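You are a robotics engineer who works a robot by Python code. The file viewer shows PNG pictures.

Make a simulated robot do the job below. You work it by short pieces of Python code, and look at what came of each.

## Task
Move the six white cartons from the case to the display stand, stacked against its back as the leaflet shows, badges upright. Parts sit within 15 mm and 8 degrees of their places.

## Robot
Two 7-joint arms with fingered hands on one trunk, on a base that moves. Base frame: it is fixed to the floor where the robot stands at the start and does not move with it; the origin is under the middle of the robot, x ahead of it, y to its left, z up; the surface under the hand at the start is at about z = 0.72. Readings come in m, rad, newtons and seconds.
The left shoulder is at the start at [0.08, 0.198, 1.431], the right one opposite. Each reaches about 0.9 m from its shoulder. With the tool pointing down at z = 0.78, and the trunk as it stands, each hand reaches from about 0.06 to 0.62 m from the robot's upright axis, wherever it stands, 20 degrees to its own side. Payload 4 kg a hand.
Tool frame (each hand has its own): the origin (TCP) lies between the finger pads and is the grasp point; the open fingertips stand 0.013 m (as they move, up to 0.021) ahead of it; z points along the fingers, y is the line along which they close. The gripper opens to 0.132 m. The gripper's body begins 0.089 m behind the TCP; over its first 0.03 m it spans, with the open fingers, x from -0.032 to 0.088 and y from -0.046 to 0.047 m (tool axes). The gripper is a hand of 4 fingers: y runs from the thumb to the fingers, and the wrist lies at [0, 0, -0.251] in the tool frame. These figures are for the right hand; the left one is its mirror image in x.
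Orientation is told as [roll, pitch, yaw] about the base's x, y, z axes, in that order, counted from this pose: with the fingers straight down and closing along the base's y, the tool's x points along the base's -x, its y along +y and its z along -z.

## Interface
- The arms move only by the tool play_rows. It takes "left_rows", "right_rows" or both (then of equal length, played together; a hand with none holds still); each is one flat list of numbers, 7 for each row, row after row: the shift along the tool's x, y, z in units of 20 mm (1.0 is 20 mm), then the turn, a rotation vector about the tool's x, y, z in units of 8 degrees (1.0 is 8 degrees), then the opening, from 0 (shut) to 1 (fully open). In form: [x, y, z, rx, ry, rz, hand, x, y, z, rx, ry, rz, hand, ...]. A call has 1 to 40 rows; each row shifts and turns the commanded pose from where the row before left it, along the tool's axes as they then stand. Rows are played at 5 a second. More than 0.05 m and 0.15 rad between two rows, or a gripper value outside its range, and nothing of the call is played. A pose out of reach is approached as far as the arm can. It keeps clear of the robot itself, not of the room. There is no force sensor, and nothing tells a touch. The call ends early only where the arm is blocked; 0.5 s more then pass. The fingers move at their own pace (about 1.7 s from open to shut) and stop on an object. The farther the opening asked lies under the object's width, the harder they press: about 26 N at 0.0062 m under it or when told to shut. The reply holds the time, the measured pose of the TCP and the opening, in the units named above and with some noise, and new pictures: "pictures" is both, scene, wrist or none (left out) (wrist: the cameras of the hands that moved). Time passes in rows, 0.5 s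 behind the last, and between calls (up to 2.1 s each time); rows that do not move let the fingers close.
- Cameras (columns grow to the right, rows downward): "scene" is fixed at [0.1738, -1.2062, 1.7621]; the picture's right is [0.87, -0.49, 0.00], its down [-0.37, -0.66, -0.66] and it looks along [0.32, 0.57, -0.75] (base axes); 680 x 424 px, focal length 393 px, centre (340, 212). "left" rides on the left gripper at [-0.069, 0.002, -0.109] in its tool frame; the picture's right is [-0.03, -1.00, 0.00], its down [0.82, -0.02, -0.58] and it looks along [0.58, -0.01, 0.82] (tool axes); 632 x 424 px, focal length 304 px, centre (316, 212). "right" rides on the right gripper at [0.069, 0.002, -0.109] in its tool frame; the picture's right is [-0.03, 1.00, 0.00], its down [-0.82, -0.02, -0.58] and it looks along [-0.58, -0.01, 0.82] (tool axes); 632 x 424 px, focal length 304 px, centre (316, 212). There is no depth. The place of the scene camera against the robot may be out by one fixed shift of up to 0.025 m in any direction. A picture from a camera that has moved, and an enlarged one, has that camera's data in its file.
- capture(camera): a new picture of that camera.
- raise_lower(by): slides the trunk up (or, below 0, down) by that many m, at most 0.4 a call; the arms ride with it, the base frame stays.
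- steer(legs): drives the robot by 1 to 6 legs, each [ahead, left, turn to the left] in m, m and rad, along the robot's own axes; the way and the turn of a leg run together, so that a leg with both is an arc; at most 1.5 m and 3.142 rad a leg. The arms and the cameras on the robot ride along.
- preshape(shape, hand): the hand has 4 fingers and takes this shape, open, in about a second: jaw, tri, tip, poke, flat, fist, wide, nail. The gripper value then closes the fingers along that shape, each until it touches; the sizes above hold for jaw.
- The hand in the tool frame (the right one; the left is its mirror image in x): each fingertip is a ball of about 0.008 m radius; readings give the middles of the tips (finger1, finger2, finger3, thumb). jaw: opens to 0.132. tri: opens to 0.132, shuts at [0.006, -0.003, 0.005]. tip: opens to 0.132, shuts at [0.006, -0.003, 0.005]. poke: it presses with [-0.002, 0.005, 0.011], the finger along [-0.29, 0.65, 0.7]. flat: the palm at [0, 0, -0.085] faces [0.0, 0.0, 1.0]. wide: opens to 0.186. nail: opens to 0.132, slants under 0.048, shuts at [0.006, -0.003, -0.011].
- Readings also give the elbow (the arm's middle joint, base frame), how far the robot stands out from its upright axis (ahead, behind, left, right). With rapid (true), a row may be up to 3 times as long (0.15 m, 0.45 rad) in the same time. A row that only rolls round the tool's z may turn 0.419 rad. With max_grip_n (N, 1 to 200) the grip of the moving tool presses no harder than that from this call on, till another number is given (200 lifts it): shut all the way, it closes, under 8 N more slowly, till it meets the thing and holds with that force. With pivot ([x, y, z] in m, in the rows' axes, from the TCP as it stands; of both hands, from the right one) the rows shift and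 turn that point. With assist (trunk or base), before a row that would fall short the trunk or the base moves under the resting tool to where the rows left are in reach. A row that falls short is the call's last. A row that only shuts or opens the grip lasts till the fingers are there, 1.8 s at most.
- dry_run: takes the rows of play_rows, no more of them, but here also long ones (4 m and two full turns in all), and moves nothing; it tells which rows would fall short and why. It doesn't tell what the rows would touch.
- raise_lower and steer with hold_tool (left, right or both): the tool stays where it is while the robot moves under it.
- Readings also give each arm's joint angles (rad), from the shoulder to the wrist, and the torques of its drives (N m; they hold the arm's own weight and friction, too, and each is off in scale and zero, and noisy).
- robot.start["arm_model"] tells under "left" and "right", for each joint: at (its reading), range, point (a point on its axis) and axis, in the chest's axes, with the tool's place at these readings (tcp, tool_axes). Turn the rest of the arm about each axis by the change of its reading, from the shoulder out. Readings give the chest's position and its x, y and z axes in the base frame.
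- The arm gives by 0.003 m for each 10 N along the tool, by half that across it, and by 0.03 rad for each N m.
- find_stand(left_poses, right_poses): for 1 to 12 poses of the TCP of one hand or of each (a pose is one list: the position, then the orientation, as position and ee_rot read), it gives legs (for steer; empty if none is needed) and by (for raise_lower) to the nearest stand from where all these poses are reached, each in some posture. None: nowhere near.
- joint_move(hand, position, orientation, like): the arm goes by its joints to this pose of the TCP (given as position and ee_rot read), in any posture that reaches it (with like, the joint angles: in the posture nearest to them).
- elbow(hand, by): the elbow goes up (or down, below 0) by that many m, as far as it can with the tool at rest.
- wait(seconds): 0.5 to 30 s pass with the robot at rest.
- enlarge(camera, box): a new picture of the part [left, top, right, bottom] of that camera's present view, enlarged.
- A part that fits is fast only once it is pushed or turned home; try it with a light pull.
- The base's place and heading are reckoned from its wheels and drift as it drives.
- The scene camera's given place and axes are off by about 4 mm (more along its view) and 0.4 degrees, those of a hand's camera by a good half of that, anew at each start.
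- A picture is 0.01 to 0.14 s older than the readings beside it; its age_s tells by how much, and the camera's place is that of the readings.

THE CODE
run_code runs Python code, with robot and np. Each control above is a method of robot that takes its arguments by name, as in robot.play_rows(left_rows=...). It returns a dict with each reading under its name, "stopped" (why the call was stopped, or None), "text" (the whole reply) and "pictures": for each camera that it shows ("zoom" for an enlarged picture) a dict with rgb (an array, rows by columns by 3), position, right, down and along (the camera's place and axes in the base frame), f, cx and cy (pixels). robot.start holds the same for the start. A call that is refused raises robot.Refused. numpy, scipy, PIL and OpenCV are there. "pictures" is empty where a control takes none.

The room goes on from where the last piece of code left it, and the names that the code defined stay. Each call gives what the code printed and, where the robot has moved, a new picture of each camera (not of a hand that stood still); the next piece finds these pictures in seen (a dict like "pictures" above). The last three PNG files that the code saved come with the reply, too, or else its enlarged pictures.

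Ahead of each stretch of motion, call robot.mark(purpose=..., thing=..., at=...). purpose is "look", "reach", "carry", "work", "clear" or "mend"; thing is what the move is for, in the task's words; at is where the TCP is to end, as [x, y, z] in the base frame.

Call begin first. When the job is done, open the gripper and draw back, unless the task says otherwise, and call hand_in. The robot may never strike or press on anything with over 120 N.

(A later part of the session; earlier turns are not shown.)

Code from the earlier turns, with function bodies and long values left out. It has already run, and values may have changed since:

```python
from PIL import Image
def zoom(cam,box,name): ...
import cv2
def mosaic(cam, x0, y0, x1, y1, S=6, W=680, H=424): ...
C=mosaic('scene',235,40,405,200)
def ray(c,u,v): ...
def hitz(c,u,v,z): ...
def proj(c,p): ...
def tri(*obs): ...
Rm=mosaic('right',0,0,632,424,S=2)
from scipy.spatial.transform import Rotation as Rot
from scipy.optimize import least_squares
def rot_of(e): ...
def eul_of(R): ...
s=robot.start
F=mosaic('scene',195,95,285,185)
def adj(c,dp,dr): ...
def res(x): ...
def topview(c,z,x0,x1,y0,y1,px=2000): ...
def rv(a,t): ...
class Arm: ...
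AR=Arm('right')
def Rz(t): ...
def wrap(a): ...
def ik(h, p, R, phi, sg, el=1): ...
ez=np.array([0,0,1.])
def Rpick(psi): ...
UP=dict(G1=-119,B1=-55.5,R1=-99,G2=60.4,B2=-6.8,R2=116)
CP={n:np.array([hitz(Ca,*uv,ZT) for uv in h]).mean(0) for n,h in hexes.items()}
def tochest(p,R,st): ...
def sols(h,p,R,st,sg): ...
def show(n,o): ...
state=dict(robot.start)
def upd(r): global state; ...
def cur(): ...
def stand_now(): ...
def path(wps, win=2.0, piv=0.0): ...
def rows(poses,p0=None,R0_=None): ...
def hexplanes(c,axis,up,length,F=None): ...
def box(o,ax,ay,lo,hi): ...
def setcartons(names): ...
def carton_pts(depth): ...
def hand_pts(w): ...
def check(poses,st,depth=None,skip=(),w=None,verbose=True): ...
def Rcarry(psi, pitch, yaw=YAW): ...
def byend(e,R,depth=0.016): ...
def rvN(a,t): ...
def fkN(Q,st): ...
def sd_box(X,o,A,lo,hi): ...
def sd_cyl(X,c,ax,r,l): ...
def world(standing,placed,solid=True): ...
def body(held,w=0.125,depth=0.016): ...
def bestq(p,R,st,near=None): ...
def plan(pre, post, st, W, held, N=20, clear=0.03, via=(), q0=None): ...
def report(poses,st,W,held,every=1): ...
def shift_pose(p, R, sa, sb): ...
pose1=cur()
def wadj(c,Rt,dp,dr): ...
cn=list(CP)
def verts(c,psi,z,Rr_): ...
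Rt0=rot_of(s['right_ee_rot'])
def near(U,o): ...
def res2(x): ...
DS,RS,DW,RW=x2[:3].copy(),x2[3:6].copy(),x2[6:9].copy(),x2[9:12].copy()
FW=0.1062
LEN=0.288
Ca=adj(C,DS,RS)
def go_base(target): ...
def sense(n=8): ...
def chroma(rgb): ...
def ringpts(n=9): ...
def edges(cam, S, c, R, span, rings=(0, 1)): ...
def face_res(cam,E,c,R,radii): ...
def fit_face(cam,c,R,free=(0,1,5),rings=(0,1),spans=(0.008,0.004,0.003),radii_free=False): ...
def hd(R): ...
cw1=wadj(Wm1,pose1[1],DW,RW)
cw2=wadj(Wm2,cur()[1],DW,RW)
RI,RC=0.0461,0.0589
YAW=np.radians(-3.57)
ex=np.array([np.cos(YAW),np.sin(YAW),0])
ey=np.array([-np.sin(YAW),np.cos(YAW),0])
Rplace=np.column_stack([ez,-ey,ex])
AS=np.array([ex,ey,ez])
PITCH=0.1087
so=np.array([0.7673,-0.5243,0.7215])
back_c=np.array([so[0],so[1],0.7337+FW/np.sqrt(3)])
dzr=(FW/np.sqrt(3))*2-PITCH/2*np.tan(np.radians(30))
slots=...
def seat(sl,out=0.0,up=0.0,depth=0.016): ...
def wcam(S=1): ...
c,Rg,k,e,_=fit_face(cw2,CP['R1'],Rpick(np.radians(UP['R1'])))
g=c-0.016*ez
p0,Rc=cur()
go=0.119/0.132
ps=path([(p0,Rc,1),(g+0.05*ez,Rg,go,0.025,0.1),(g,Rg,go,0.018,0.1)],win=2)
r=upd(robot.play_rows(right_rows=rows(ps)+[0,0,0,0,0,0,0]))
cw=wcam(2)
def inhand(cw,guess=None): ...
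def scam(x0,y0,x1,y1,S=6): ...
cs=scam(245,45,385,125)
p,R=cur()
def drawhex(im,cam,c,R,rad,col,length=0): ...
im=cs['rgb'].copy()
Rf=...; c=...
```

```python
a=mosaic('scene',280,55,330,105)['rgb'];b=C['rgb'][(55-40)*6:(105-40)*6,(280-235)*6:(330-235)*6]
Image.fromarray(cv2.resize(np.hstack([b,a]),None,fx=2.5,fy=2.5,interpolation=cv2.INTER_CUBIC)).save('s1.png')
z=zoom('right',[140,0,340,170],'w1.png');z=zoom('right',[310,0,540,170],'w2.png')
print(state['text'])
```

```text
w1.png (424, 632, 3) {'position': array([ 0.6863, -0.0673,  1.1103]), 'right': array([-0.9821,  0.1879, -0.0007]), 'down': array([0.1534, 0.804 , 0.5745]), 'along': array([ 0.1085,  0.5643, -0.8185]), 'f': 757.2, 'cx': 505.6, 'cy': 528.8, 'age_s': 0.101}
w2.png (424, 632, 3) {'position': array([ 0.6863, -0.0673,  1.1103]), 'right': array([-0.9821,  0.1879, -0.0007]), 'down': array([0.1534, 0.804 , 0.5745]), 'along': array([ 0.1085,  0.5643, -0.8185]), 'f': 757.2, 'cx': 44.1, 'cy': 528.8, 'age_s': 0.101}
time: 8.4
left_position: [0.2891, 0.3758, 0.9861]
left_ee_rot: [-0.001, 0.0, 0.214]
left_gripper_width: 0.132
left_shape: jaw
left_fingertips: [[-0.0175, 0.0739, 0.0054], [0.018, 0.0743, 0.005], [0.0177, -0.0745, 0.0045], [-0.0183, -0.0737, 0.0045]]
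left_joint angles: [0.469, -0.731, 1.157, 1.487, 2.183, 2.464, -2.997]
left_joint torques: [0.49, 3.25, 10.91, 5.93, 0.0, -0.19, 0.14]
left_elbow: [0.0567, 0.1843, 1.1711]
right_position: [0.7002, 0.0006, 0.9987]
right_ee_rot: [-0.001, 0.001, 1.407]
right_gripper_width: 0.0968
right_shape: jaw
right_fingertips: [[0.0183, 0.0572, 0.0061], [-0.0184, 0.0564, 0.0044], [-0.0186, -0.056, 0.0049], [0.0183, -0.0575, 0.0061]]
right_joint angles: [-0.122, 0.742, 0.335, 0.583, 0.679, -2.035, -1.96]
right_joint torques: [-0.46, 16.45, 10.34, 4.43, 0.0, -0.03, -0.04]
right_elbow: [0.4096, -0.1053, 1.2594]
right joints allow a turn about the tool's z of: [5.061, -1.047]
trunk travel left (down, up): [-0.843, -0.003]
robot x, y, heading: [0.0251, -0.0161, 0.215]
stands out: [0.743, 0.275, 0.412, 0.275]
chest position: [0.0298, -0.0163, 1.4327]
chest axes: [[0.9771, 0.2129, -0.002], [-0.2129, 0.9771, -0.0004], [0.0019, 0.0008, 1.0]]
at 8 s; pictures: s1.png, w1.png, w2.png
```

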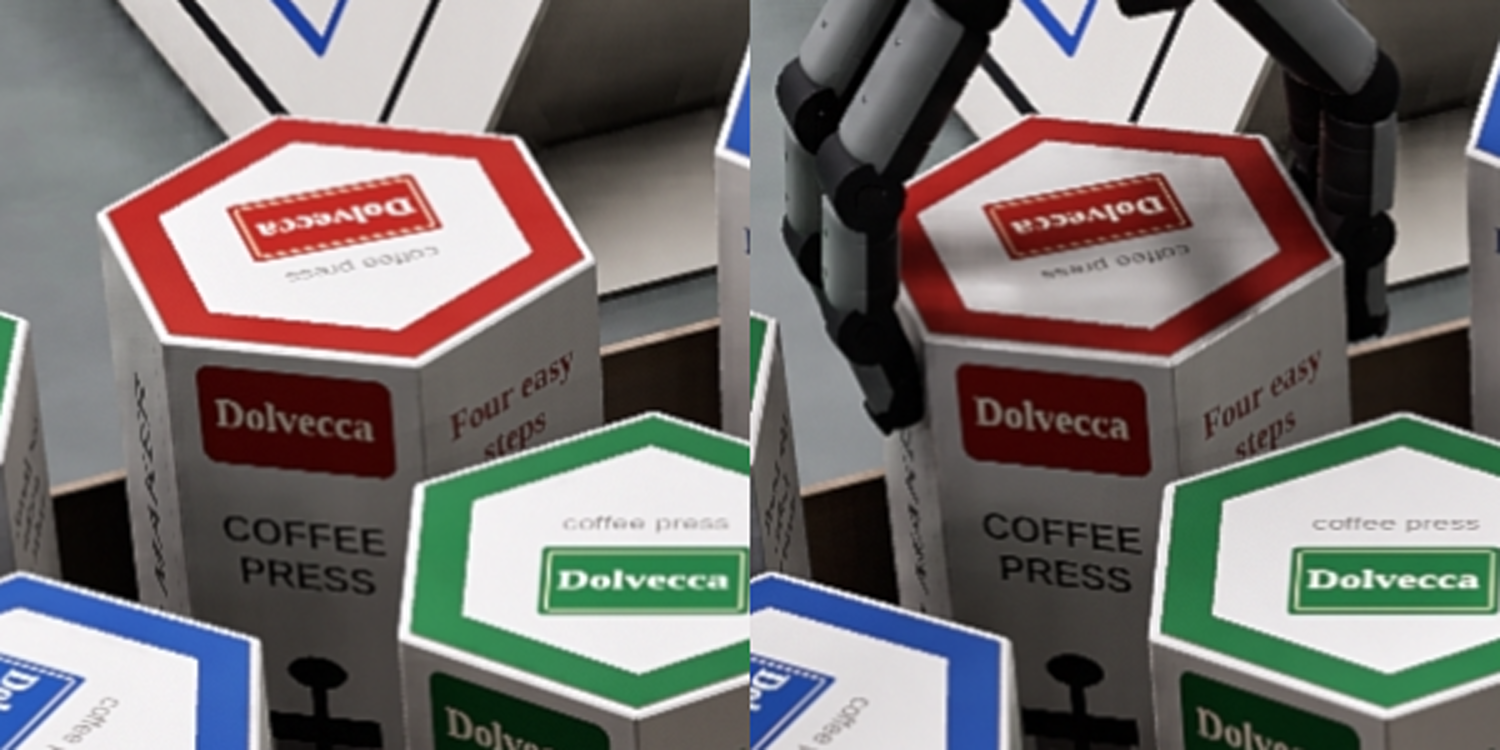

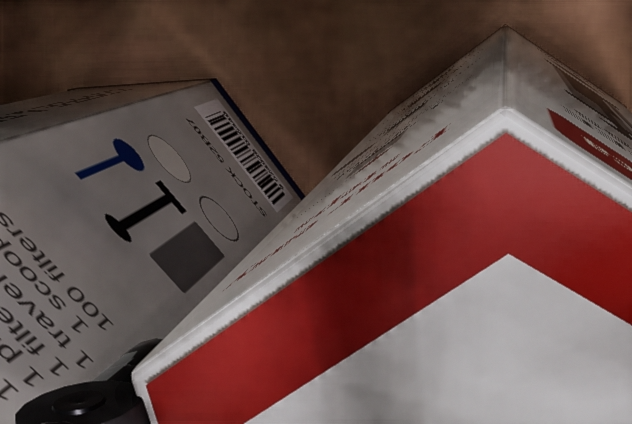

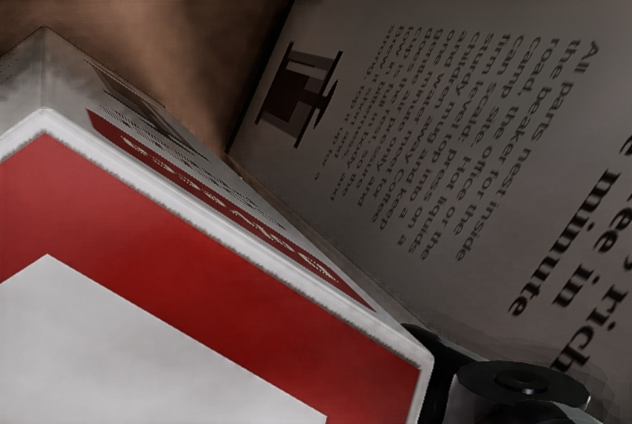

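```python
import inspect
def plan_it(*a,**k): return plan(*a,**k)
p0,Rc=cur();st=stand_now();W=world(['G1','B1','G2','B2','R2'],[])
pre=[(p0+0.26*ez,Rc),(p0+0.29*ez,Rc)];post=[(seat('L',0.022,0.165),Rplace),(seat('L',0.02,0.135),Rplace)]
mid,Q=plan(pre,post,st,W,True,clear=0.032)
wps=[(p0,Rc,0),(p0+0.03*ez,Rc,0,0.02,0.1)]+[(p,R,0,0.038,0.13) for p,R in pre+mid+post]
k=[i for i,w in enumerate(wps) if np.degrees(np.arccos(-w[1][2,2]))>33][0]
psA=path(wps[:k+1],win=2);psB=path(wps[k:],win=2)
report(psA,st,W,True);report(psB,st,W,True)
print(robot.dry_run(right_rows=rows(psA))['text'])
allp=psA[1::2]+psB[1::2]+[psB[-1]]
def longrows(poses):
    p,R=cur();out=[]
    for w in poses:
        q,S=w[0],w[1];out+=list(R.T@(q-p)/0.02)+list(Rot.from_matrix(R.T@S).as_rotvec()/np.radians(8))+[w[2] if len(w)>2 else 0];p,R=q,S
    return [float(v) for v in out]
print(robot.dry_run(right_rows=longrows(allp))['text'])
```

```text
cost 3.412
0 [0.7   0.001 1.003] end [0.7   0.    0.731] tilt 0 clr -0.083 case n=8 [-7, 42, 26, 24, 37, -112, -115]
1 [0.7   0.001 1.018] end [0.7   0.    0.746] tilt 0 clr -0.097 case n=8 [-7, 42, 28, 24, 38, -115, -113]
2 [0.7   0.001 1.045] end [0.7   0.    0.773] tilt 0 clr -0.088 case n=8 [-7, 41, 31, 26, 42, -121, -110]
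3 [0.7   0.001 1.08 ] end [0.7   0.    0.808] tilt 0 clr -0.087 case n=9 [-7, 41, 35, 25, 45, -128, -106]
4 [0.7   0.001 1.117] end [0.7   0.    0.845] tilt 0 clr -0.078 case n=9 [-7, 43, 38, 25, 50, -134, -101]
5 [0.7   0.001 1.153] end [0.7   0.    0.881] tilt 0 clr -0.041 case n=9 [-7, 45, 39, 26, 55, -142, -96]
6 [0.7   0.001 1.19 ] end [0.7   0.    0.918] tilt 0 clr -0.005 case n=7 [-7, 48, 43, 21, 59, -146, -93]
7 [0.7   0.001 1.226] end [0.7   0.    0.954] tilt 0 clr 0.026 G1 n=5 [-7, 52, 45, 17, 63, -151, -89]
8 [0.7   0.    1.262] end [0.701 0.001 0.99 ] tilt 0 clr 0.027 G1 n=4 [-7, 57, 44, 14, 67, -156, -84]
9 [ 0.703 -0.002  1.289] end [0.708 0.004 1.017] tilt 2 clr 0.031 G1 n=3 [-6, 61, 47, 8, 65, -153, -85]
10 [ 0.709 -0.008  1.302] end [0.722 0.01  1.031] tilt 5 clr 0.027 B2 n=4 [-4, 59, 48, 13, 71, -157, -77]
11 [ 0.713 -0.021  1.309] end [0.739 0.012 1.041] tilt 9 clr 0.029 B2 n=4 [-2, 55, 54, 13, 70, -153, -75]
12 [ 0.713 -0.04   1.312] end [0.753 0.008 1.048] tilt 13 clr 0.032 B2 n=5 [1, 48, 63, 13, 70, -149, -74]
13 [ 0.709 -0.063  1.312] end [0.764 0.    1.053] tilt 18 clr 0.034 B2 n=6 [4, 40, 68, 20, 75, -150, -69]
14 [ 0.702 -0.086  1.309] end [ 0.772 -0.011  1.058] tilt 22 clr 0.037 B2 n=6 [8, 31, 76, 23, 76, -147, -67]
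15 [ 0.693 -0.109  1.306] end [ 0.778 -0.023  1.062] tilt 26 clr 0.043 B2 n=8 [12, 23, 81, 28, 78, -145, -65]
16 [ 0.683 -0.131  1.301] end [ 0.781 -0.035  1.066] tilt 30 clr 0.042 G2 n=6 [16, 17, 79, 41, 84, -148, -57]
17 [ 0.672 -0.152  1.297] end [ 0.782 -0.048  1.071] tilt 34 clr 0.038 G2 n=7 [20, 11, 79, 48, 87, -147, -53]
18 [ 0.664 -0.166  1.293] end [ 0.783 -0.057  1.074] tilt 36 clr 0.036 G2 n=8 [23, 8, 76, 56, 91, -148, -48]
19 [ 0.661 -0.171  1.292] end [ 0.783 -0.061  1.075] tilt 37 clr 0.035 G2 n=7 [23, 6, 77, 57, 91, -147, -48]
0 [ 0.658 -0.175  1.29 ] end [ 0.783 -0.064  1.076] tilt 38 clr 0.035 G2 n=7 [24, 5, 77, 58, 91, -146, -47]
1 [ 0.65  -0.188  1.286] end [ 0.782 -0.073  1.079] tilt 40 clr 0.034 G2 n=8 [27, 3, 73, 66, 95, -147, -41]
2 [ 0.638 -0.205  1.281] end [ 0.781 -0.085  1.083] tilt 43 clr 0.033 G2 n=9 [31, -2, 73, 71, 96, -144, -39]
3 [ 0.626 -0.221  1.275] end [ 0.779 -0.098  1.087] tilt 46 clr 0.032 G2 n=10 [35, -2, 66, 80, 100, -144, -32]
4 [ 0.614 -0.235  1.268] end [ 0.777 -0.11   1.09 ] tilt 49 clr 0.031 G2 n=13 [39, -4, 63, 86, 101, -141, -29]
5 [ 0.603 -0.249  1.262] end [ 0.774 -0.122  1.093] tilt 52 clr 0.031 G2 n=14 [42, -6, 58, 92, 103, -139, -25]
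6 [ 0.591 -0.261  1.255] end [ 0.772 -0.134  1.096] tilt 54 clr 0.031 G2 n=14 [46, -10, 58, 94, 102, -135, -24]
7 [ 0.58  -0.273  1.247] end [ 0.769 -0.147  1.098] tilt 57 clr 0.031 G2 n=14 [49, -13, 58, 96, 102, -131, -23]
8 [ 0.569 -0.284  1.239] end [ 0.766 -0.159  1.099] tilt 59 clr 0.031 G2 n=14 [53, -16, 56, 99, 103, -128, -21]
9 [ 0.558 -0.294  1.23 ] end [ 0.763 -0.171  1.099] tilt 61 clr 0.031 G2 n=14 [56, -22, 58, 97, 102, -124, -21]
10 [ 0.547 -0.303  1.22 ] end [ 0.76  -0.184  1.099] tilt 64 clr 0.031 G2 n=14 [59, -27, 61, 97, 102, -120, -21]
11 [ 0.537 -0.312  1.21 ] end [ 0.756 -0.196  1.098] tilt 66 clr 0.031 G2 n=14 [62, -28, 56, 100, 103, -118, -18]
12 [ 0.527 -0.319  1.199] end [ 0.753 -0.209  1.096] tilt 68 clr 0.031 G2 n=14 [65, -32, 57, 99, 103, -115, -18]
13 [ 0.517 -0.327  1.188] end [ 0.75  -0.222  1.094] tilt 70 clr 0.032 G2 n=14 [68, -36, 57, 99, 104, -112, -17]
14 [ 0.507 -0.333  1.176] end [ 0.746 -0.235  1.091] tilt 72 clr 0.031 G2 n=14 [71, -39, 57, 98, 105, -109, -16]
15 [ 0.498 -0.339  1.163] end [ 0.743 -0.249  1.087] tilt 74 clr 0.032 G2 n=13 [73, -45, 62, 93, 105, -106, -17]
16 [ 0.489 -0.345  1.15 ] end [ 0.739 -0.262  1.082] tilt 75 clr 0.031 G2 n=12 [76, -43, 55, 96, 107, -105, -14]
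17 [ 0.482 -0.35   1.136] end [ 0.736 -0.276  1.076] tilt 77 clr 0.030 back n=12 [78, -45, 53, 95, 108, -103, -12]
18 [ 0.475 -0.354  1.122] end [ 0.734 -0.29   1.069] tilt 79 clr 0.026 back n=12 [80, -46, 52, 94, 109, -101, -11]
19 [ 0.469 -0.359  1.107] end [ 0.732 -0.305  1.062] tilt 80 clr 0.030 back n=10 [81, -47, 50, 92, 110, -99, -10]
20 [ 0.466 -0.364  1.091] end [ 0.731 -0.319  1.054] tilt 82 clr 0.033 back n=11 [83, -50, 55, 85, 111, -96, -11]
21 [ 0.463 -0.368  1.075] end [ 0.731 -0.335  1.045] tilt 84 clr 0.035 back n=11 [83, -50, 53, 83, 112, -93, -9]
22 [ 0.462 -0.373  1.057] end [ 0.732 -0.35   1.035] tilt 85 clr 0.036 back n=11 [84, -52, 58, 74, 114, -90, -10]
23 [ 0.463 -0.378  1.039] end [ 0.734 -0.366  1.023] tilt 87 clr 0.036 back n=13 [83, -54, 62, 65, 117, -87, -11]
24 [ 0.465 -0.384  1.019] end [ 0.737 -0.381  1.009] tilt 88 clr 0.035 back n=14 [83, -51, 60, 61, 119, -84, -10]
25 [ 0.47  -0.389  0.996] end [ 0.741 -0.397  0.991] tilt 89 clr 0.031 back n=15 [81, -51, 67, 46, 124, -82, -14]
26 [ 0.477 -0.395  0.965] end [ 0.749 -0.409  0.964] tilt 90 clr 0.025 back n=14 [79, -43, 59, 42, 127, -80, -14]
27 [ 0.482 -0.398  0.939] end [ 0.753 -0.414  0.939] tilt 90 clr 0.021 back n=12 [78, -37, 53, 37, 130, -80, -17]
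28 [ 0.483 -0.398  0.93 ] end [ 0.754 -0.415  0.93 ] tilt 90 clr 0.020 back n=11 [78, -35, 53, 34, 131, -80, -19]
every row is in reach
right fingertips at the last pose, as now bent (base frame): [[0.623, -0.125, 1.286], [0.65, -0.115, 1.307], [0.703, -0.213, 1.287], [0.676, -0.224, 1.265]]
every row is in reach
right fingertips at the last pose, as now bent (base frame): [[0.484, -0.455, 0.946], [0.483, -0.455, 0.91], [0.49, -0.342, 0.91], [0.491, -0.341, 0.946]]
at 8 s; pictures: scene
```

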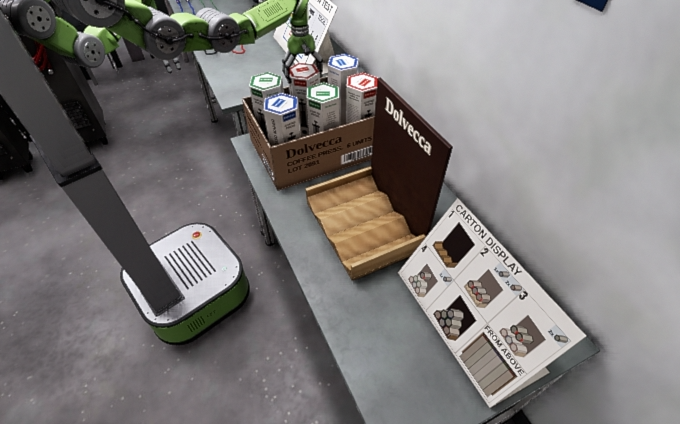

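```python
robot.mark(purpose='carry',thing='red carton',at=[float(v) for v in seat('L')])
r=upd(robot.play_rows(right_rows=rows(psA)))
print(r['right_fingertips'])
cw=wcam(2);Image.fromarray(cw['rgb']).save('w1.png');H=inhand(cw)
```

```text
t 12.4 stopped stopped in row 18 (left hand): the arm was blocked (arm near the robot's body); the commanded pose is now the measured one | p [0.6937, -0.1114, 1.3015] rot [0.019, -0.446, 0.75] w 0.096
   q [12.0, 22.0, 87.0, 22.0, 75.0, -143.0, -67.0] tau [-0.1, 16.69, 14.2, 6.64, 0.59, 0.9, 0.04] base [0.025, -0.0161, 0.215] chest [0.029, -0.0173, 1.432]
[[0.0183, 0.0572, 0.0061], [-0.0177, 0.0556, 0.006], [-0.0186, -0.056, 0.0049], [0.0183, -0.0568, 0.0062]]
in hand [-0.0064  0.0013 -0.0106] [-0.07 -0.25  0.01] 108 0.153
at 12 s; pictures: scene, right, w1.png
```

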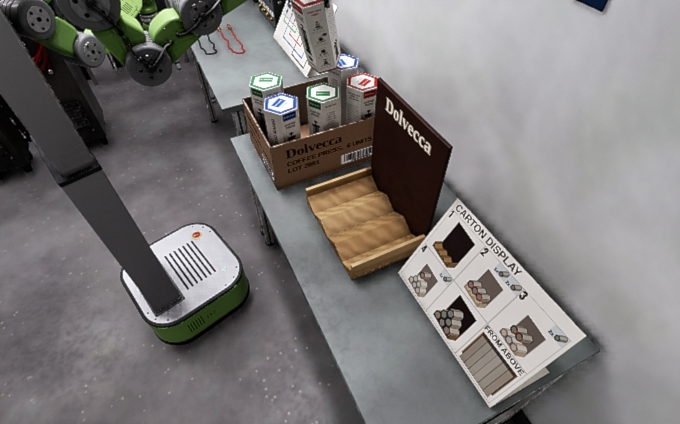

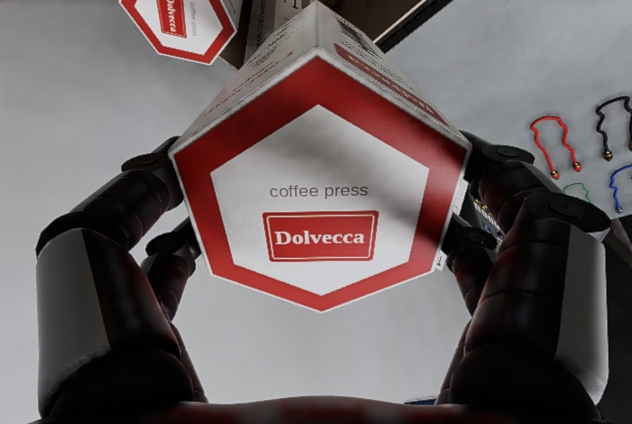

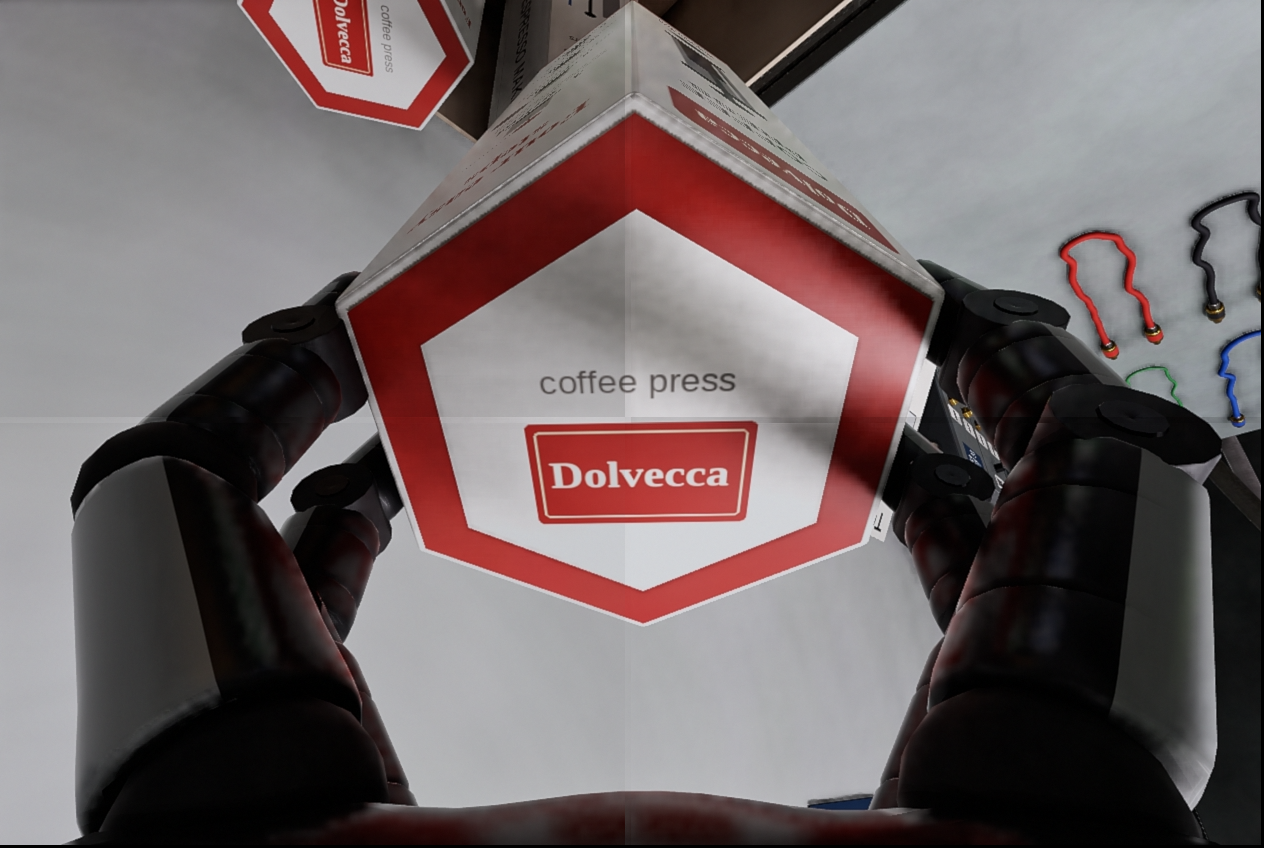

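```python
print(state['text'])
print(psA[15][0],eul_of(psA[15][1]))
Image.fromarray(mosaic('scene',0,0,400,150,S=3)['rgb']).save('s1.png')
```

```text
time: 12.4
left_position: [0.2901, 0.376, 0.9847]
left_ee_rot: [-0.001, 0.003, 0.216]
left_gripper_width: 0.132
left_shape: jaw
left_fingertips: [[-0.0175, 0.0739, 0.0054], [0.018, 0.0743, 0.005], [0.0177, -0.0745, 0.0045], [-0.0183, -0.0737, 0.0045]]
left_joint angles: [0.468, -0.745, 1.187, 1.468, 2.189, 2.459, -2.993]
left_joint torques: [0.94, 2.13, 11.38, 6.59, -0.07, -0.05, 0.08]
left_elbow: [0.0535, 0.1875, 1.1706]
right_position: [0.6937, -0.1114, 1.3015]
right_ee_rot: [0.019, -0.446, 0.75]
right_gripper_width: 0.096
right_shape: jaw
right_fingertips: [[0.0183, 0.0572, 0.0061], [-0.0177, 0.0556, 0.006], [-0.0186, -0.056, 0.0049], [0.0183, -0.0568, 0.0062]]
right_joint angles: [0.206, 0.377, 1.51, 0.386, 1.309, -2.489, -1.171]
right_joint torques: [-0.1, 16.69, 14.2, 6.64, 0.59, 0.9, 0.04]
right_elbow: [0.358, -0.1931, 1.3588]
right joints allow a turn about the tool's z of: [4.189, -2.094]
trunk travel left (down, up): [-0.84, 0.0]
robot x, y, heading: [0.025, -0.0161, 0.215]
stands out: [0.691, 0.275, 0.412, 0.355]
chest position: [0.029, -0.0173, 1.432]
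chest axes: [[0.9771, 0.2128, -0.0036], [-0.2129, 0.9771, -0.0005], [0.0034, 0.0013, 1.0]]
stopped in row 18 (left hand): the arm was blocked (arm near the robot's body); the commanded pose is now the measured one
[ 0.6932 -0.1093  1.3056] [ 0.0156 -0.4605  0.763 ]
at 12 s; pictures: s1.png
```

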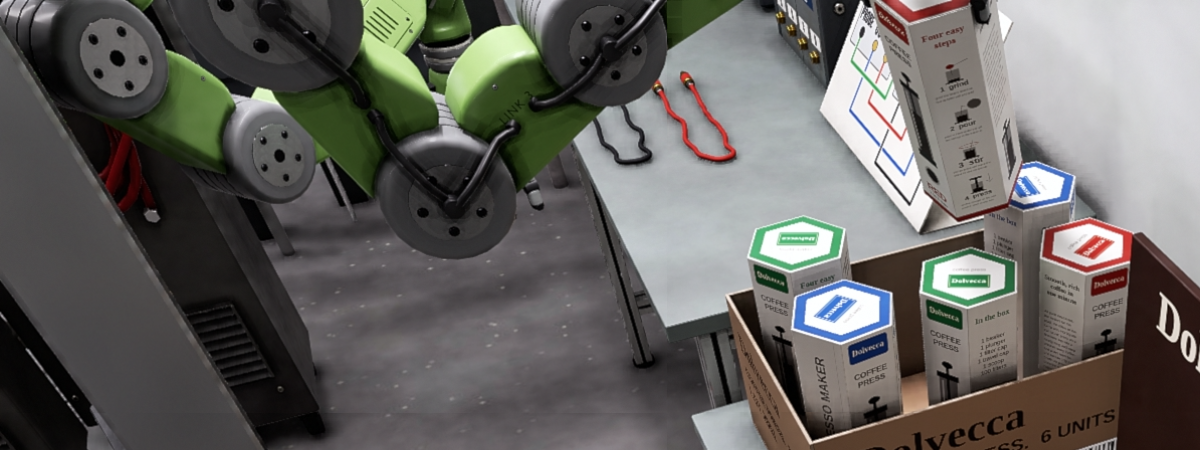

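```python
p0,Rc=cur()
wps2=[(p0,Rc,0)]+[(p,R,0,0.038,0.13) for p,R in (mid+post)[[i for i,m in enumerate(mid) if np.degrees(np.arccos(-m[1][2,2]))>31][0]:]]
psB=path(wps2,win=2)
for i,(p,R,g) in enumerate(psB): print(i,p.round(3),(R.T@-ez).round(2))
def lrows(n,d,yaw,k=6):
    p=np.array(state['left_position']);R=rot_of(state['left_ee_rot'])
    u=[(1-np.cos(np.pi*min(1,(i+1)/k)))/2 for i in range(n)]
    return rows([(p+d*t,Rz(yaw*t)@R,1) for t in u],p,R)
dl=0.055*np.array([np.cos(0.6),np.sin(0.6),0])
print(robot.dry_run(right_rows=rows(psB),left_rows=lrows(len(psB),dl,0.25))['text'])
q=np.array(state['right_joint angles']);_,_,Pj,Aj=AR.fk(q);tau=np.array(state['right_joint torques'])
print(Aj[4:],np.linalg.lstsq(Aj[4:,:2],tau[4:],rcond=None)[0])
```

```text
0 [ 0.691 -0.117  1.301] [ 0.45 -0.03  0.89]
1 [ 0.683 -0.132  1.3  ] [ 0.5  -0.06  0.87]
2 [ 0.672 -0.152  1.296] [ 0.55 -0.12  0.83]
3 [ 0.66  -0.172  1.291] [ 0.58 -0.18  0.8 ]
4 [ 0.649 -0.19   1.286] [ 0.6  -0.26  0.76]
5 [ 0.637 -0.206  1.28 ] [ 0.6  -0.33  0.72]
6 [ 0.625 -0.222  1.274] [ 0.6  -0.41  0.69]
7 [ 0.613 -0.236  1.268] [ 0.57 -0.49  0.65]
8 [ 0.602 -0.25   1.261] [ 0.54 -0.57  0.62]
9 [ 0.59  -0.262  1.254] [ 0.49 -0.65  0.58]
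10 [ 0.579 -0.274  1.246] [ 0.44 -0.71  0.55]
11 [ 0.568 -0.285  1.238] [ 0.37 -0.78  0.51]
12 [ 0.557 -0.294  1.229] [ 0.29 -0.83  0.48]
13 [ 0.547 -0.304  1.219] [ 0.2  -0.87  0.44]
14 [ 0.536 -0.312  1.209] [ 0.11 -0.91  0.41]
15 [ 0.526 -0.32   1.199] [ 0.01 -0.93  0.38]
16 [ 0.516 -0.327  1.187] [-0.09 -0.94  0.34]
17 [ 0.507 -0.333  1.175] [-0.19 -0.93  0.31]
18 [ 0.498 -0.339  1.163] [-0.29 -0.91  0.28]
19 [ 0.489 -0.345  1.15 ] [-0.39 -0.88  0.25]
20 [ 0.481 -0.35   1.136] [-0.49 -0.84  0.22]
21 [ 0.475 -0.354  1.121] [-0.58 -0.79  0.19]
22 [ 0.469 -0.359  1.106] [-0.67 -0.72  0.16]
23 [ 0.465 -0.364  1.091] [-0.75 -0.65  0.14]
24 [ 0.463 -0.368  1.074] [-0.82 -0.56  0.11]
25 [ 0.462 -0.373  1.057] [-0.88 -0.46  0.08]
26 [ 0.463 -0.378  1.039] [-0.93 -0.36  0.06]
27 [ 0.465 -0.384  1.019] [-0.97 -0.25  0.04]
28 [ 0.47  -0.39   0.995] [-0.99 -0.13  0.02]
29 [ 0.477 -0.395  0.965] [-1.   -0.04  0.  ]
30 [ 0.482 -0.398  0.939] [-1. -0.  0.]
31 [ 0.483 -0.398  0.93 ] [-1.  0. -0.]
every row is in reach
left fingertips at the last pose, as now bent (base frame): [[0.316, 0.48, 0.981], [0.284, 0.464, 0.981], [0.35, 0.332, 0.982], [0.382, 0.348, 0.982]]
right fingertips at the last pose, as now bent (base frame): [[0.488, -0.453, 0.949], [0.489, -0.452, 0.913], [0.494, -0.34, 0.913], [0.495, -0.34, 0.949]]
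[[ 0.7467 -0.1562  0.6465]
 [ 0.857  -0.408  -0.3147]
 [ 0.366   0.2371 -0.8999]] [ 0.6352 -0.8451]
at 12 s; pictures: scene
```

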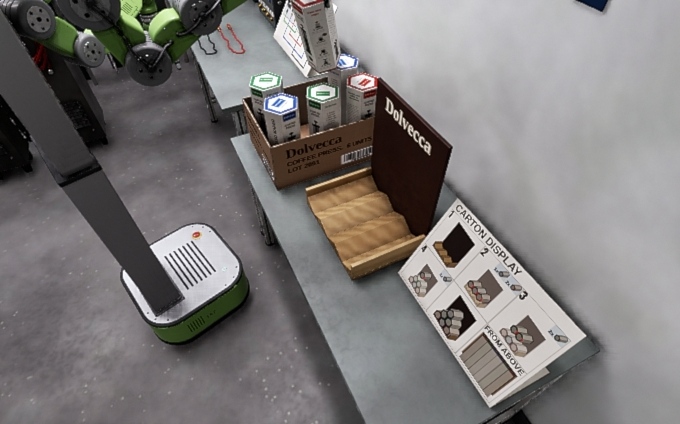

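```python
r=upd(robot.play_rows(right_rows=rows(psB),left_rows=lrows(len(psB),dl,0.25)))
print(r['right_fingertips'],r['left_joint angles'],r['left_position'])
cw=wcam(2);Image.fromarray(cw['rgb']).save('w1.png');H=inhand(cw)
cs=scam(250,110,450,290,S=5)
im=cs['rgb'].copy();p,R=cur();drawhex(im,cs,p-0.016*R[:,2]-0.002*R[:,0],R,FW/np.sqrt(3),(0,255,255),LEN)
Image.fromarray(im).save('s1.png')
```

```text
t 20.0 stopped None | p [0.4858, -0.399, 0.9274] rot [-1.889, 1.561, 1.189] w 0.0953
   q [77.0, -35.0, 53.0, 35.0, 131.0, -80.0, -18.0] tau [0.0, 4.63, 10.16, 5.71, 1.96, -0.8, 0.01] base [0.025, -0.0161, 0.215] chest [0.0274, -0.0189, 1.4286]
[[0.0176, 0.0559, 0.0056], [-0.0182, 0.0555, 0.0054], [-0.0186, -0.056, 0.0049], [0.0183, -0.0568, 0.0062]] [0.459, -0.567, 1.246, 1.206, 2.227, 2.41, -2.697] [0.3333, 0.4065, 0.9867]
in hand [-0.0022 -0.0003 -0.0111] [ 0.15 -7.08 -0.06] 108 0.216
at 20 s; pictures: scene, right, left, w1.png, s1.png
```

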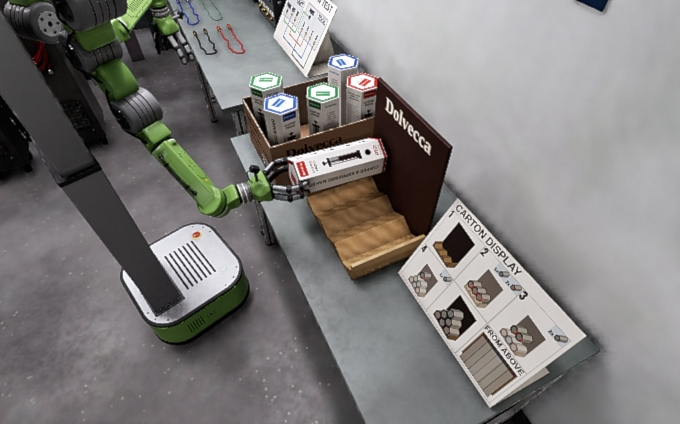

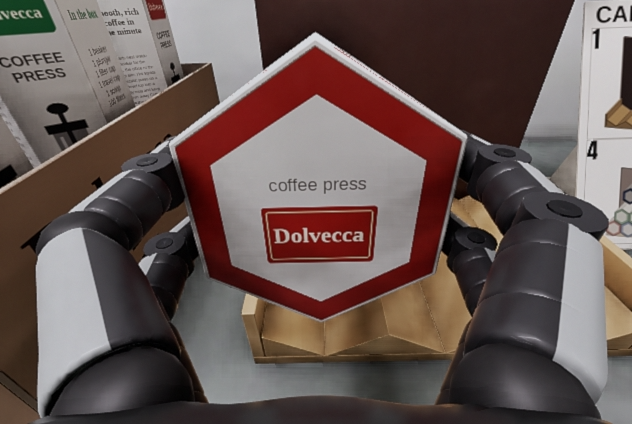

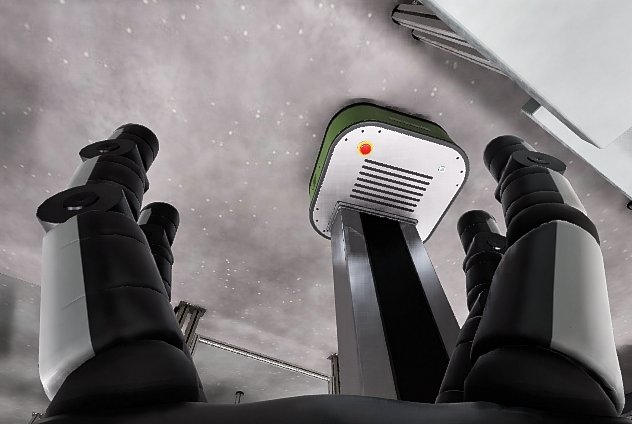

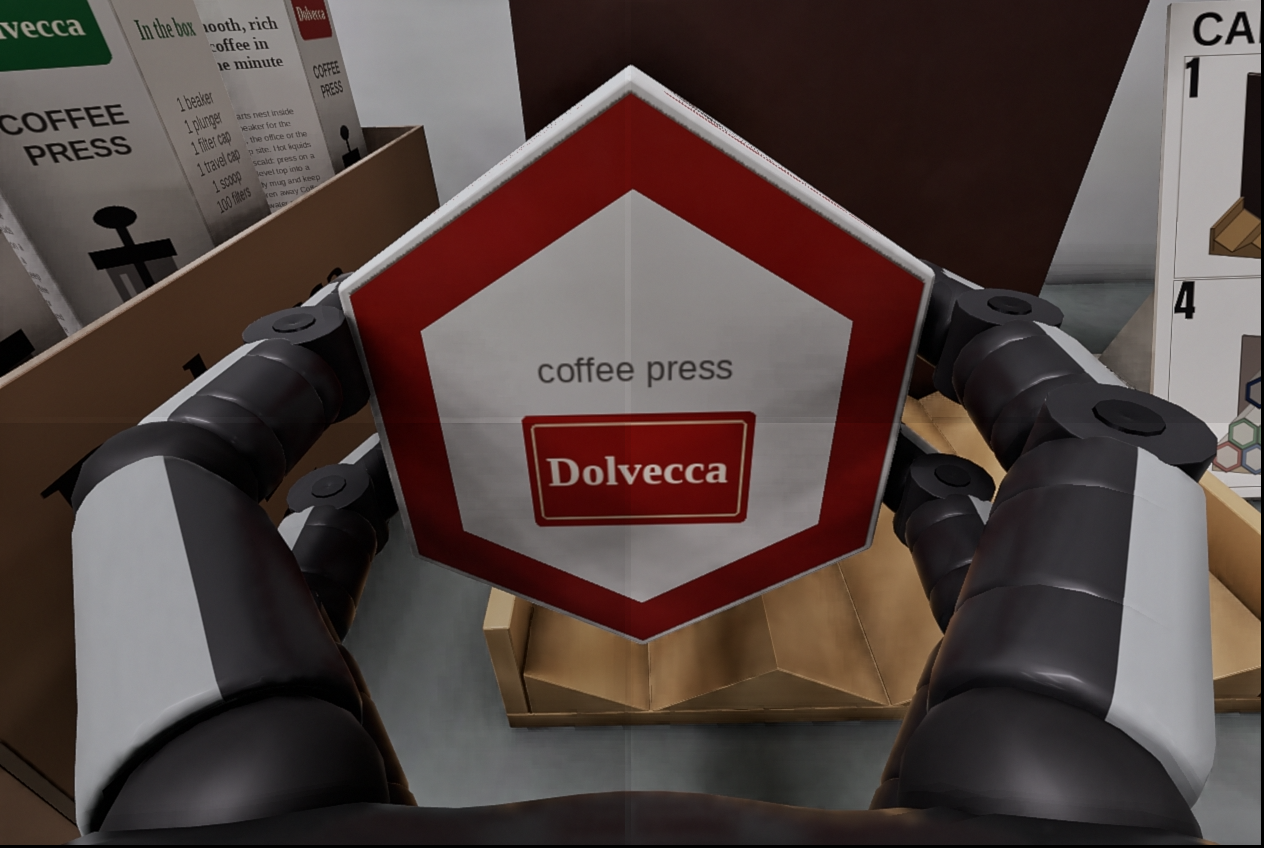

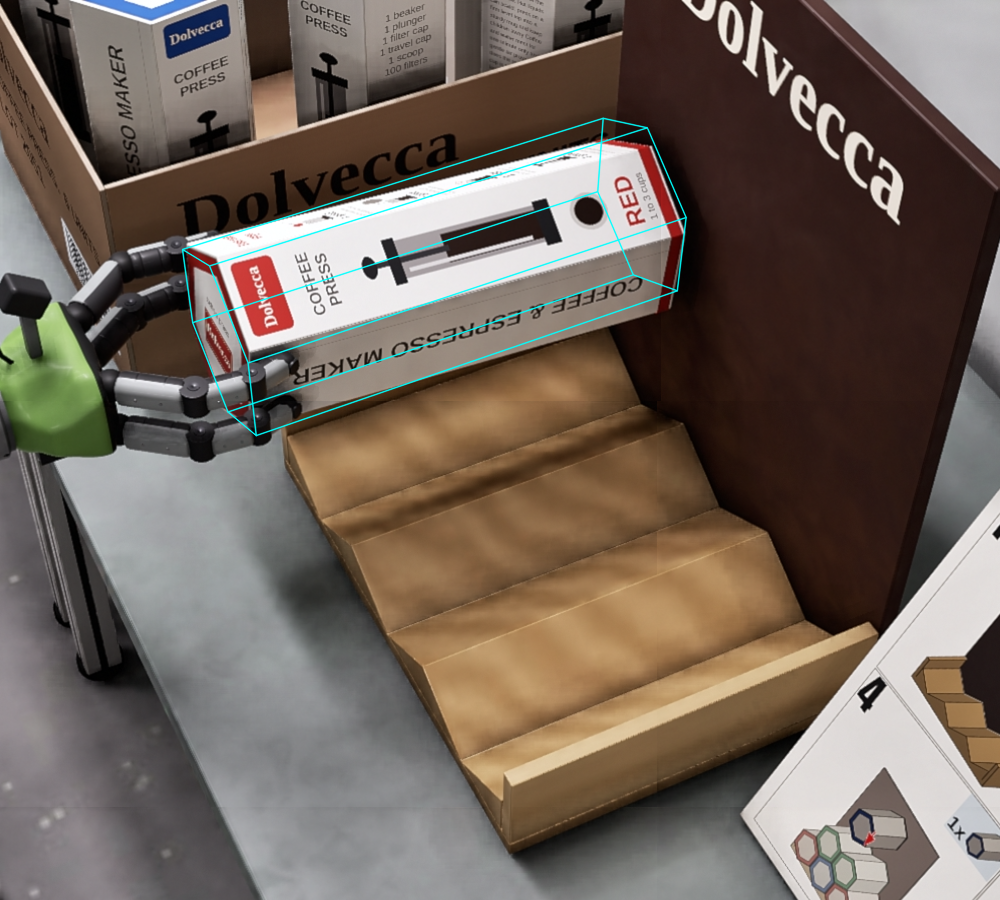

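```python
def sp_(a,b,z): return so+ex*a+ey*b+ez*(z-so[2])
feat=dict(g1=(sp_(-0.2475,PITCH,0.7337),(649,710)),ridge=(sp_(-0.2475,PITCH/2,0.7625),(777,668)),g2=(sp_(-0.2475,0,0.7337),(889,706)),
          rail=(np.array([0.5301,-0.336,0.7956]),(483,629)),FLb=(np.array([0.53,-0.3362,0.7215]),(509,727)))
for n,(P_,uv) in feat.items():
    d=hitz(cw,*uv,P_[2])-P_;print(n,proj(cw,P_).round(1),uv,'along %.4f left %.4f'%(d@ex,d@ey))
def fit_held(cw,extra=None,c0=np.array([-0.002,0,-0.014]),ry=-0.08):
    # face of the squeezed carton, with a scale of its own across and up; extra: [(cam,vertex no,length,uv)]
    p,R=cur();S=cv2.GaussianBlur(chroma(cw['rgb']),(0,0),0.8);x=np.array([*c0,0,ry,0,1.0,0.97])
    def un(x):
        Rf=R@Rot.from_rotvec(x[3:6]).as_matrix();return p+R@x[:3],Rf
    for span in (0.006,0.003,0.002):
        c,Rf=un(x);E=edges(cw,S,c,Rf*np.array([x[6],x[7],1]),span)
        def rs(x):
            c,Rf=un(x);r=[face_res(cw,E,c,Rf/np.array([x[6],x[7],1]),(RI,RC))*1000/0.6,[(x[6]-1.005)/0.003,(x[7]-0.97)/0.02]]
            for cam,k,l,uv in (extra or []):
                a=np.radians(60*k);r.append((proj(cam,c+Rf@np.array([np.cos(a)*FW/np.sqrt(3),np.sin(a)*FW/np.sqrt(3),l]))-uv)/1.5)
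            return np.concatenate(r)
        so_=least_squares(rs,x,x_scale=0.01,loss='soft_l1');x=so_.x
    c,Rf=un(x);print('held',x[:3],np.degrees(x[3:6]).round(2),x[6:],'res',np.median(np.abs(so_.fun)).round(2),so_.fun[-2*len(extra):].round(1) if extra else '')
    return c,Rf
def rel(c,Rf,sl):
    f=c-(slots[sl]-ex*LEN);b=c+LEN*Rf[:,2]-slots[sl]
    print('front (along,left,up)',(AS@f*1000).round(1),'far',(AS@b*1000).round(1),'roll',np.degrees(Rf[:,0]@ey).round(2))
c,Rf=fit_held(cw);rel(c,Rf,'L')
im=cs['rgb'].copy();drawhex(im,cs,c,Rf,FW/np.sqrt(3),(0,255,255),LEN)
Image.fromarray(cv2.resize(im[100:480,150:750],None,fx=2.4,fy=2.4,interpolation=cv2.INTER_CUBIC)).save('s1.png')
```

```text
g1 [646.9 708. ] (649, 710) along -0.0010 left -0.0009
ridge [773.7 668.1] (777, 668) along 0.0000 left -0.0014
g2 [888.5 703.3] (889, 706) along -0.0013 left 0.0002
rail [481.  627.1] (483, 629) along -0.0009 left -0.0010
FLb [509.3 727.2] (509, 727) along 0.0001 left 0.0002
held [-0.0007 -0.0003 -0.0145] [ 0.13 -4.02 -0.01] [1.0052 0.9614] res 0.2 
front (along,left,up) [-15.3  -0.8 131.6] far [-15.9  -0.3 112.3] roll -0.52
at 20 s; pictures: s1.png
```

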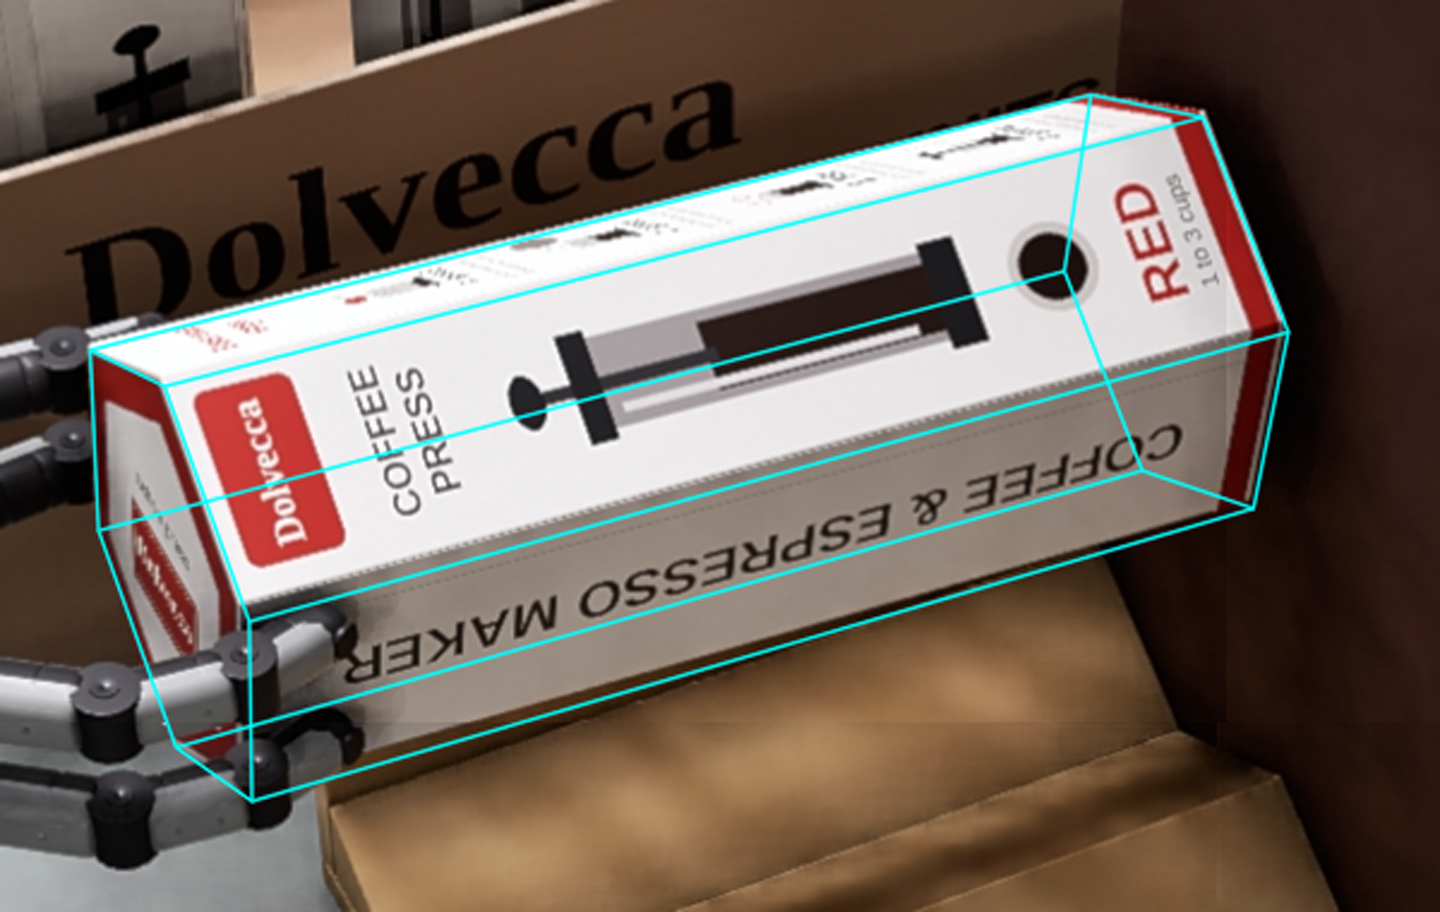

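```python
Fa=adj(F,DS,RS);ps0=np.array(s['right_position'])
def hity(c,u,v,y):
    d=ray(c,u,v);return c['position']+d*(y-c['position'][1])/d[1]
for w in (0.01,0.015,0.02):
    print(w,[ (Rt0.T@(hity(Fa,u/2,v/2,ps0[1]+sg*w)-ps0)).round(3) for u,v,sg in [(668,113,1),(686,140,-1),(705,250,-1)]])
Ra=wadj(Rm,Rt0,DW,RW)
for uv in [(0,150),(632,174),(1260,198)]: print('edge',hitz(Ra,*uv,0.7215))
```

```text
0.01 [array([-0.051,  0.01 , -0.134]), array([-0.049, -0.01 , -0.139]), array([-0.048, -0.01 , -0.109])]
0.015 [array([-0.053,  0.015, -0.13 ]), array([-0.048, -0.015, -0.142]), array([-0.047, -0.015, -0.113])]
0.02 [array([-0.054,  0.02 , -0.127]), array([-0.046, -0.02 , -0.146]), array([-0.046, -0.02 , -0.116])]
edge [ 0.3622 -0.6405  0.7215]
edge [ 0.383  -0.2768  0.7215]
edge [0.4045 0.0995 0.7215]
at 20 s; pictures: none, as the robot has not moved
```

```python
pb,Rb_=cur();Hc=(Rb_.T@(c-pb),Rb_.T@Rf)
r=upd(robot.raise_lower(by=-0.07))
cw=wcam(2);c,Rf=fit_held(cw);rel(c,Rf,'L')
def tcp_for(c,sl,along,left,up):
    return cur()[0]+(slots[sl]-ex*LEN+AS.T@np.array([along,left,up])-c)
p0,Rc=cur()
ps=path([(p0,Rc,0),(tcp_for(c,'L',-0.008,-0.0007,0.018),Rplace,0,0.018,0.05),(tcp_for(c,'L',-0.002,-0.0007,-0.001),Rplace,0,0.008,0.05)],win=2)
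print(robot.dry_run(right_rows=rows(ps))['text'])
r=upd(robot.play_rows(right_rows=rows(ps)))
cw=wcam(2);c,Rf=fit_held(cw,ry=0);rel(c,Rf,'L')
cs=scam(270,130,420,250,S=6);im=cs['rgb'].copy();drawhex(im,cs,c,Rf,FW/np.sqrt(3),(0,255,255),LEN)
Image.fromarray(cv2.resize(im,None,fx=1.5,fy=1.5,interpolation=cv2.INTER_CUBIC)).save('s1.png')
```

```text
t 21.4 stopped None | p [0.4854, -0.3977, 0.8589] rot [-2.67, 1.559, 0.409] w 0.0952
   q [77.0, -35.0, 51.0, 36.0, 132.0, -81.0, -18.0] tau [0.06, 5.08, 9.77, 5.61, 2.04, -0.9, 0.0] base [0.025, -0.0161, 0.215] chest [0.0274, -0.0179, 1.3602]
held [-0.0011  0.     -0.0141] [ 0.23 -3.99 -0.11] [1.0052 0.9615] res 0.2 
front (along,left,up) [-15.3   0.1  62.6] far [-15.9   1.2  45.6] roll -0.19
every row is in reach
right fingertips at the last pose, as now bent (base frame): [[0.502, -0.454, 0.815], [0.501, -0.454, 0.779], [0.508, -0.342, 0.779], [0.509, -0.342, 0.815]]
t 23.3 stopped None | p [0.4993, -0.3992, 0.795] rot [-3.031, 1.557, 0.049] w 0.095
   q [74.0, -14.0, 31.0, 23.0, 140.0, -84.0, -30.0] tau [-0.55, 5.37, 6.78, 3.51, 0.57, -0.69, 0.04] base [0.025, -0.0161, 0.215] chest [0.027, -0.018, 1.3607]
held [-0.0016  0.0002 -0.0156] [ 0.01 -0.4  -0.03] [1.0052 0.9594] res 0.18 
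front (along,left,up) [-2.9 -0.8 -1.8] far [-2.9 -0.5  0.2] roll -0.06
at 23 s; pictures: scene, right, left, s1.png
```

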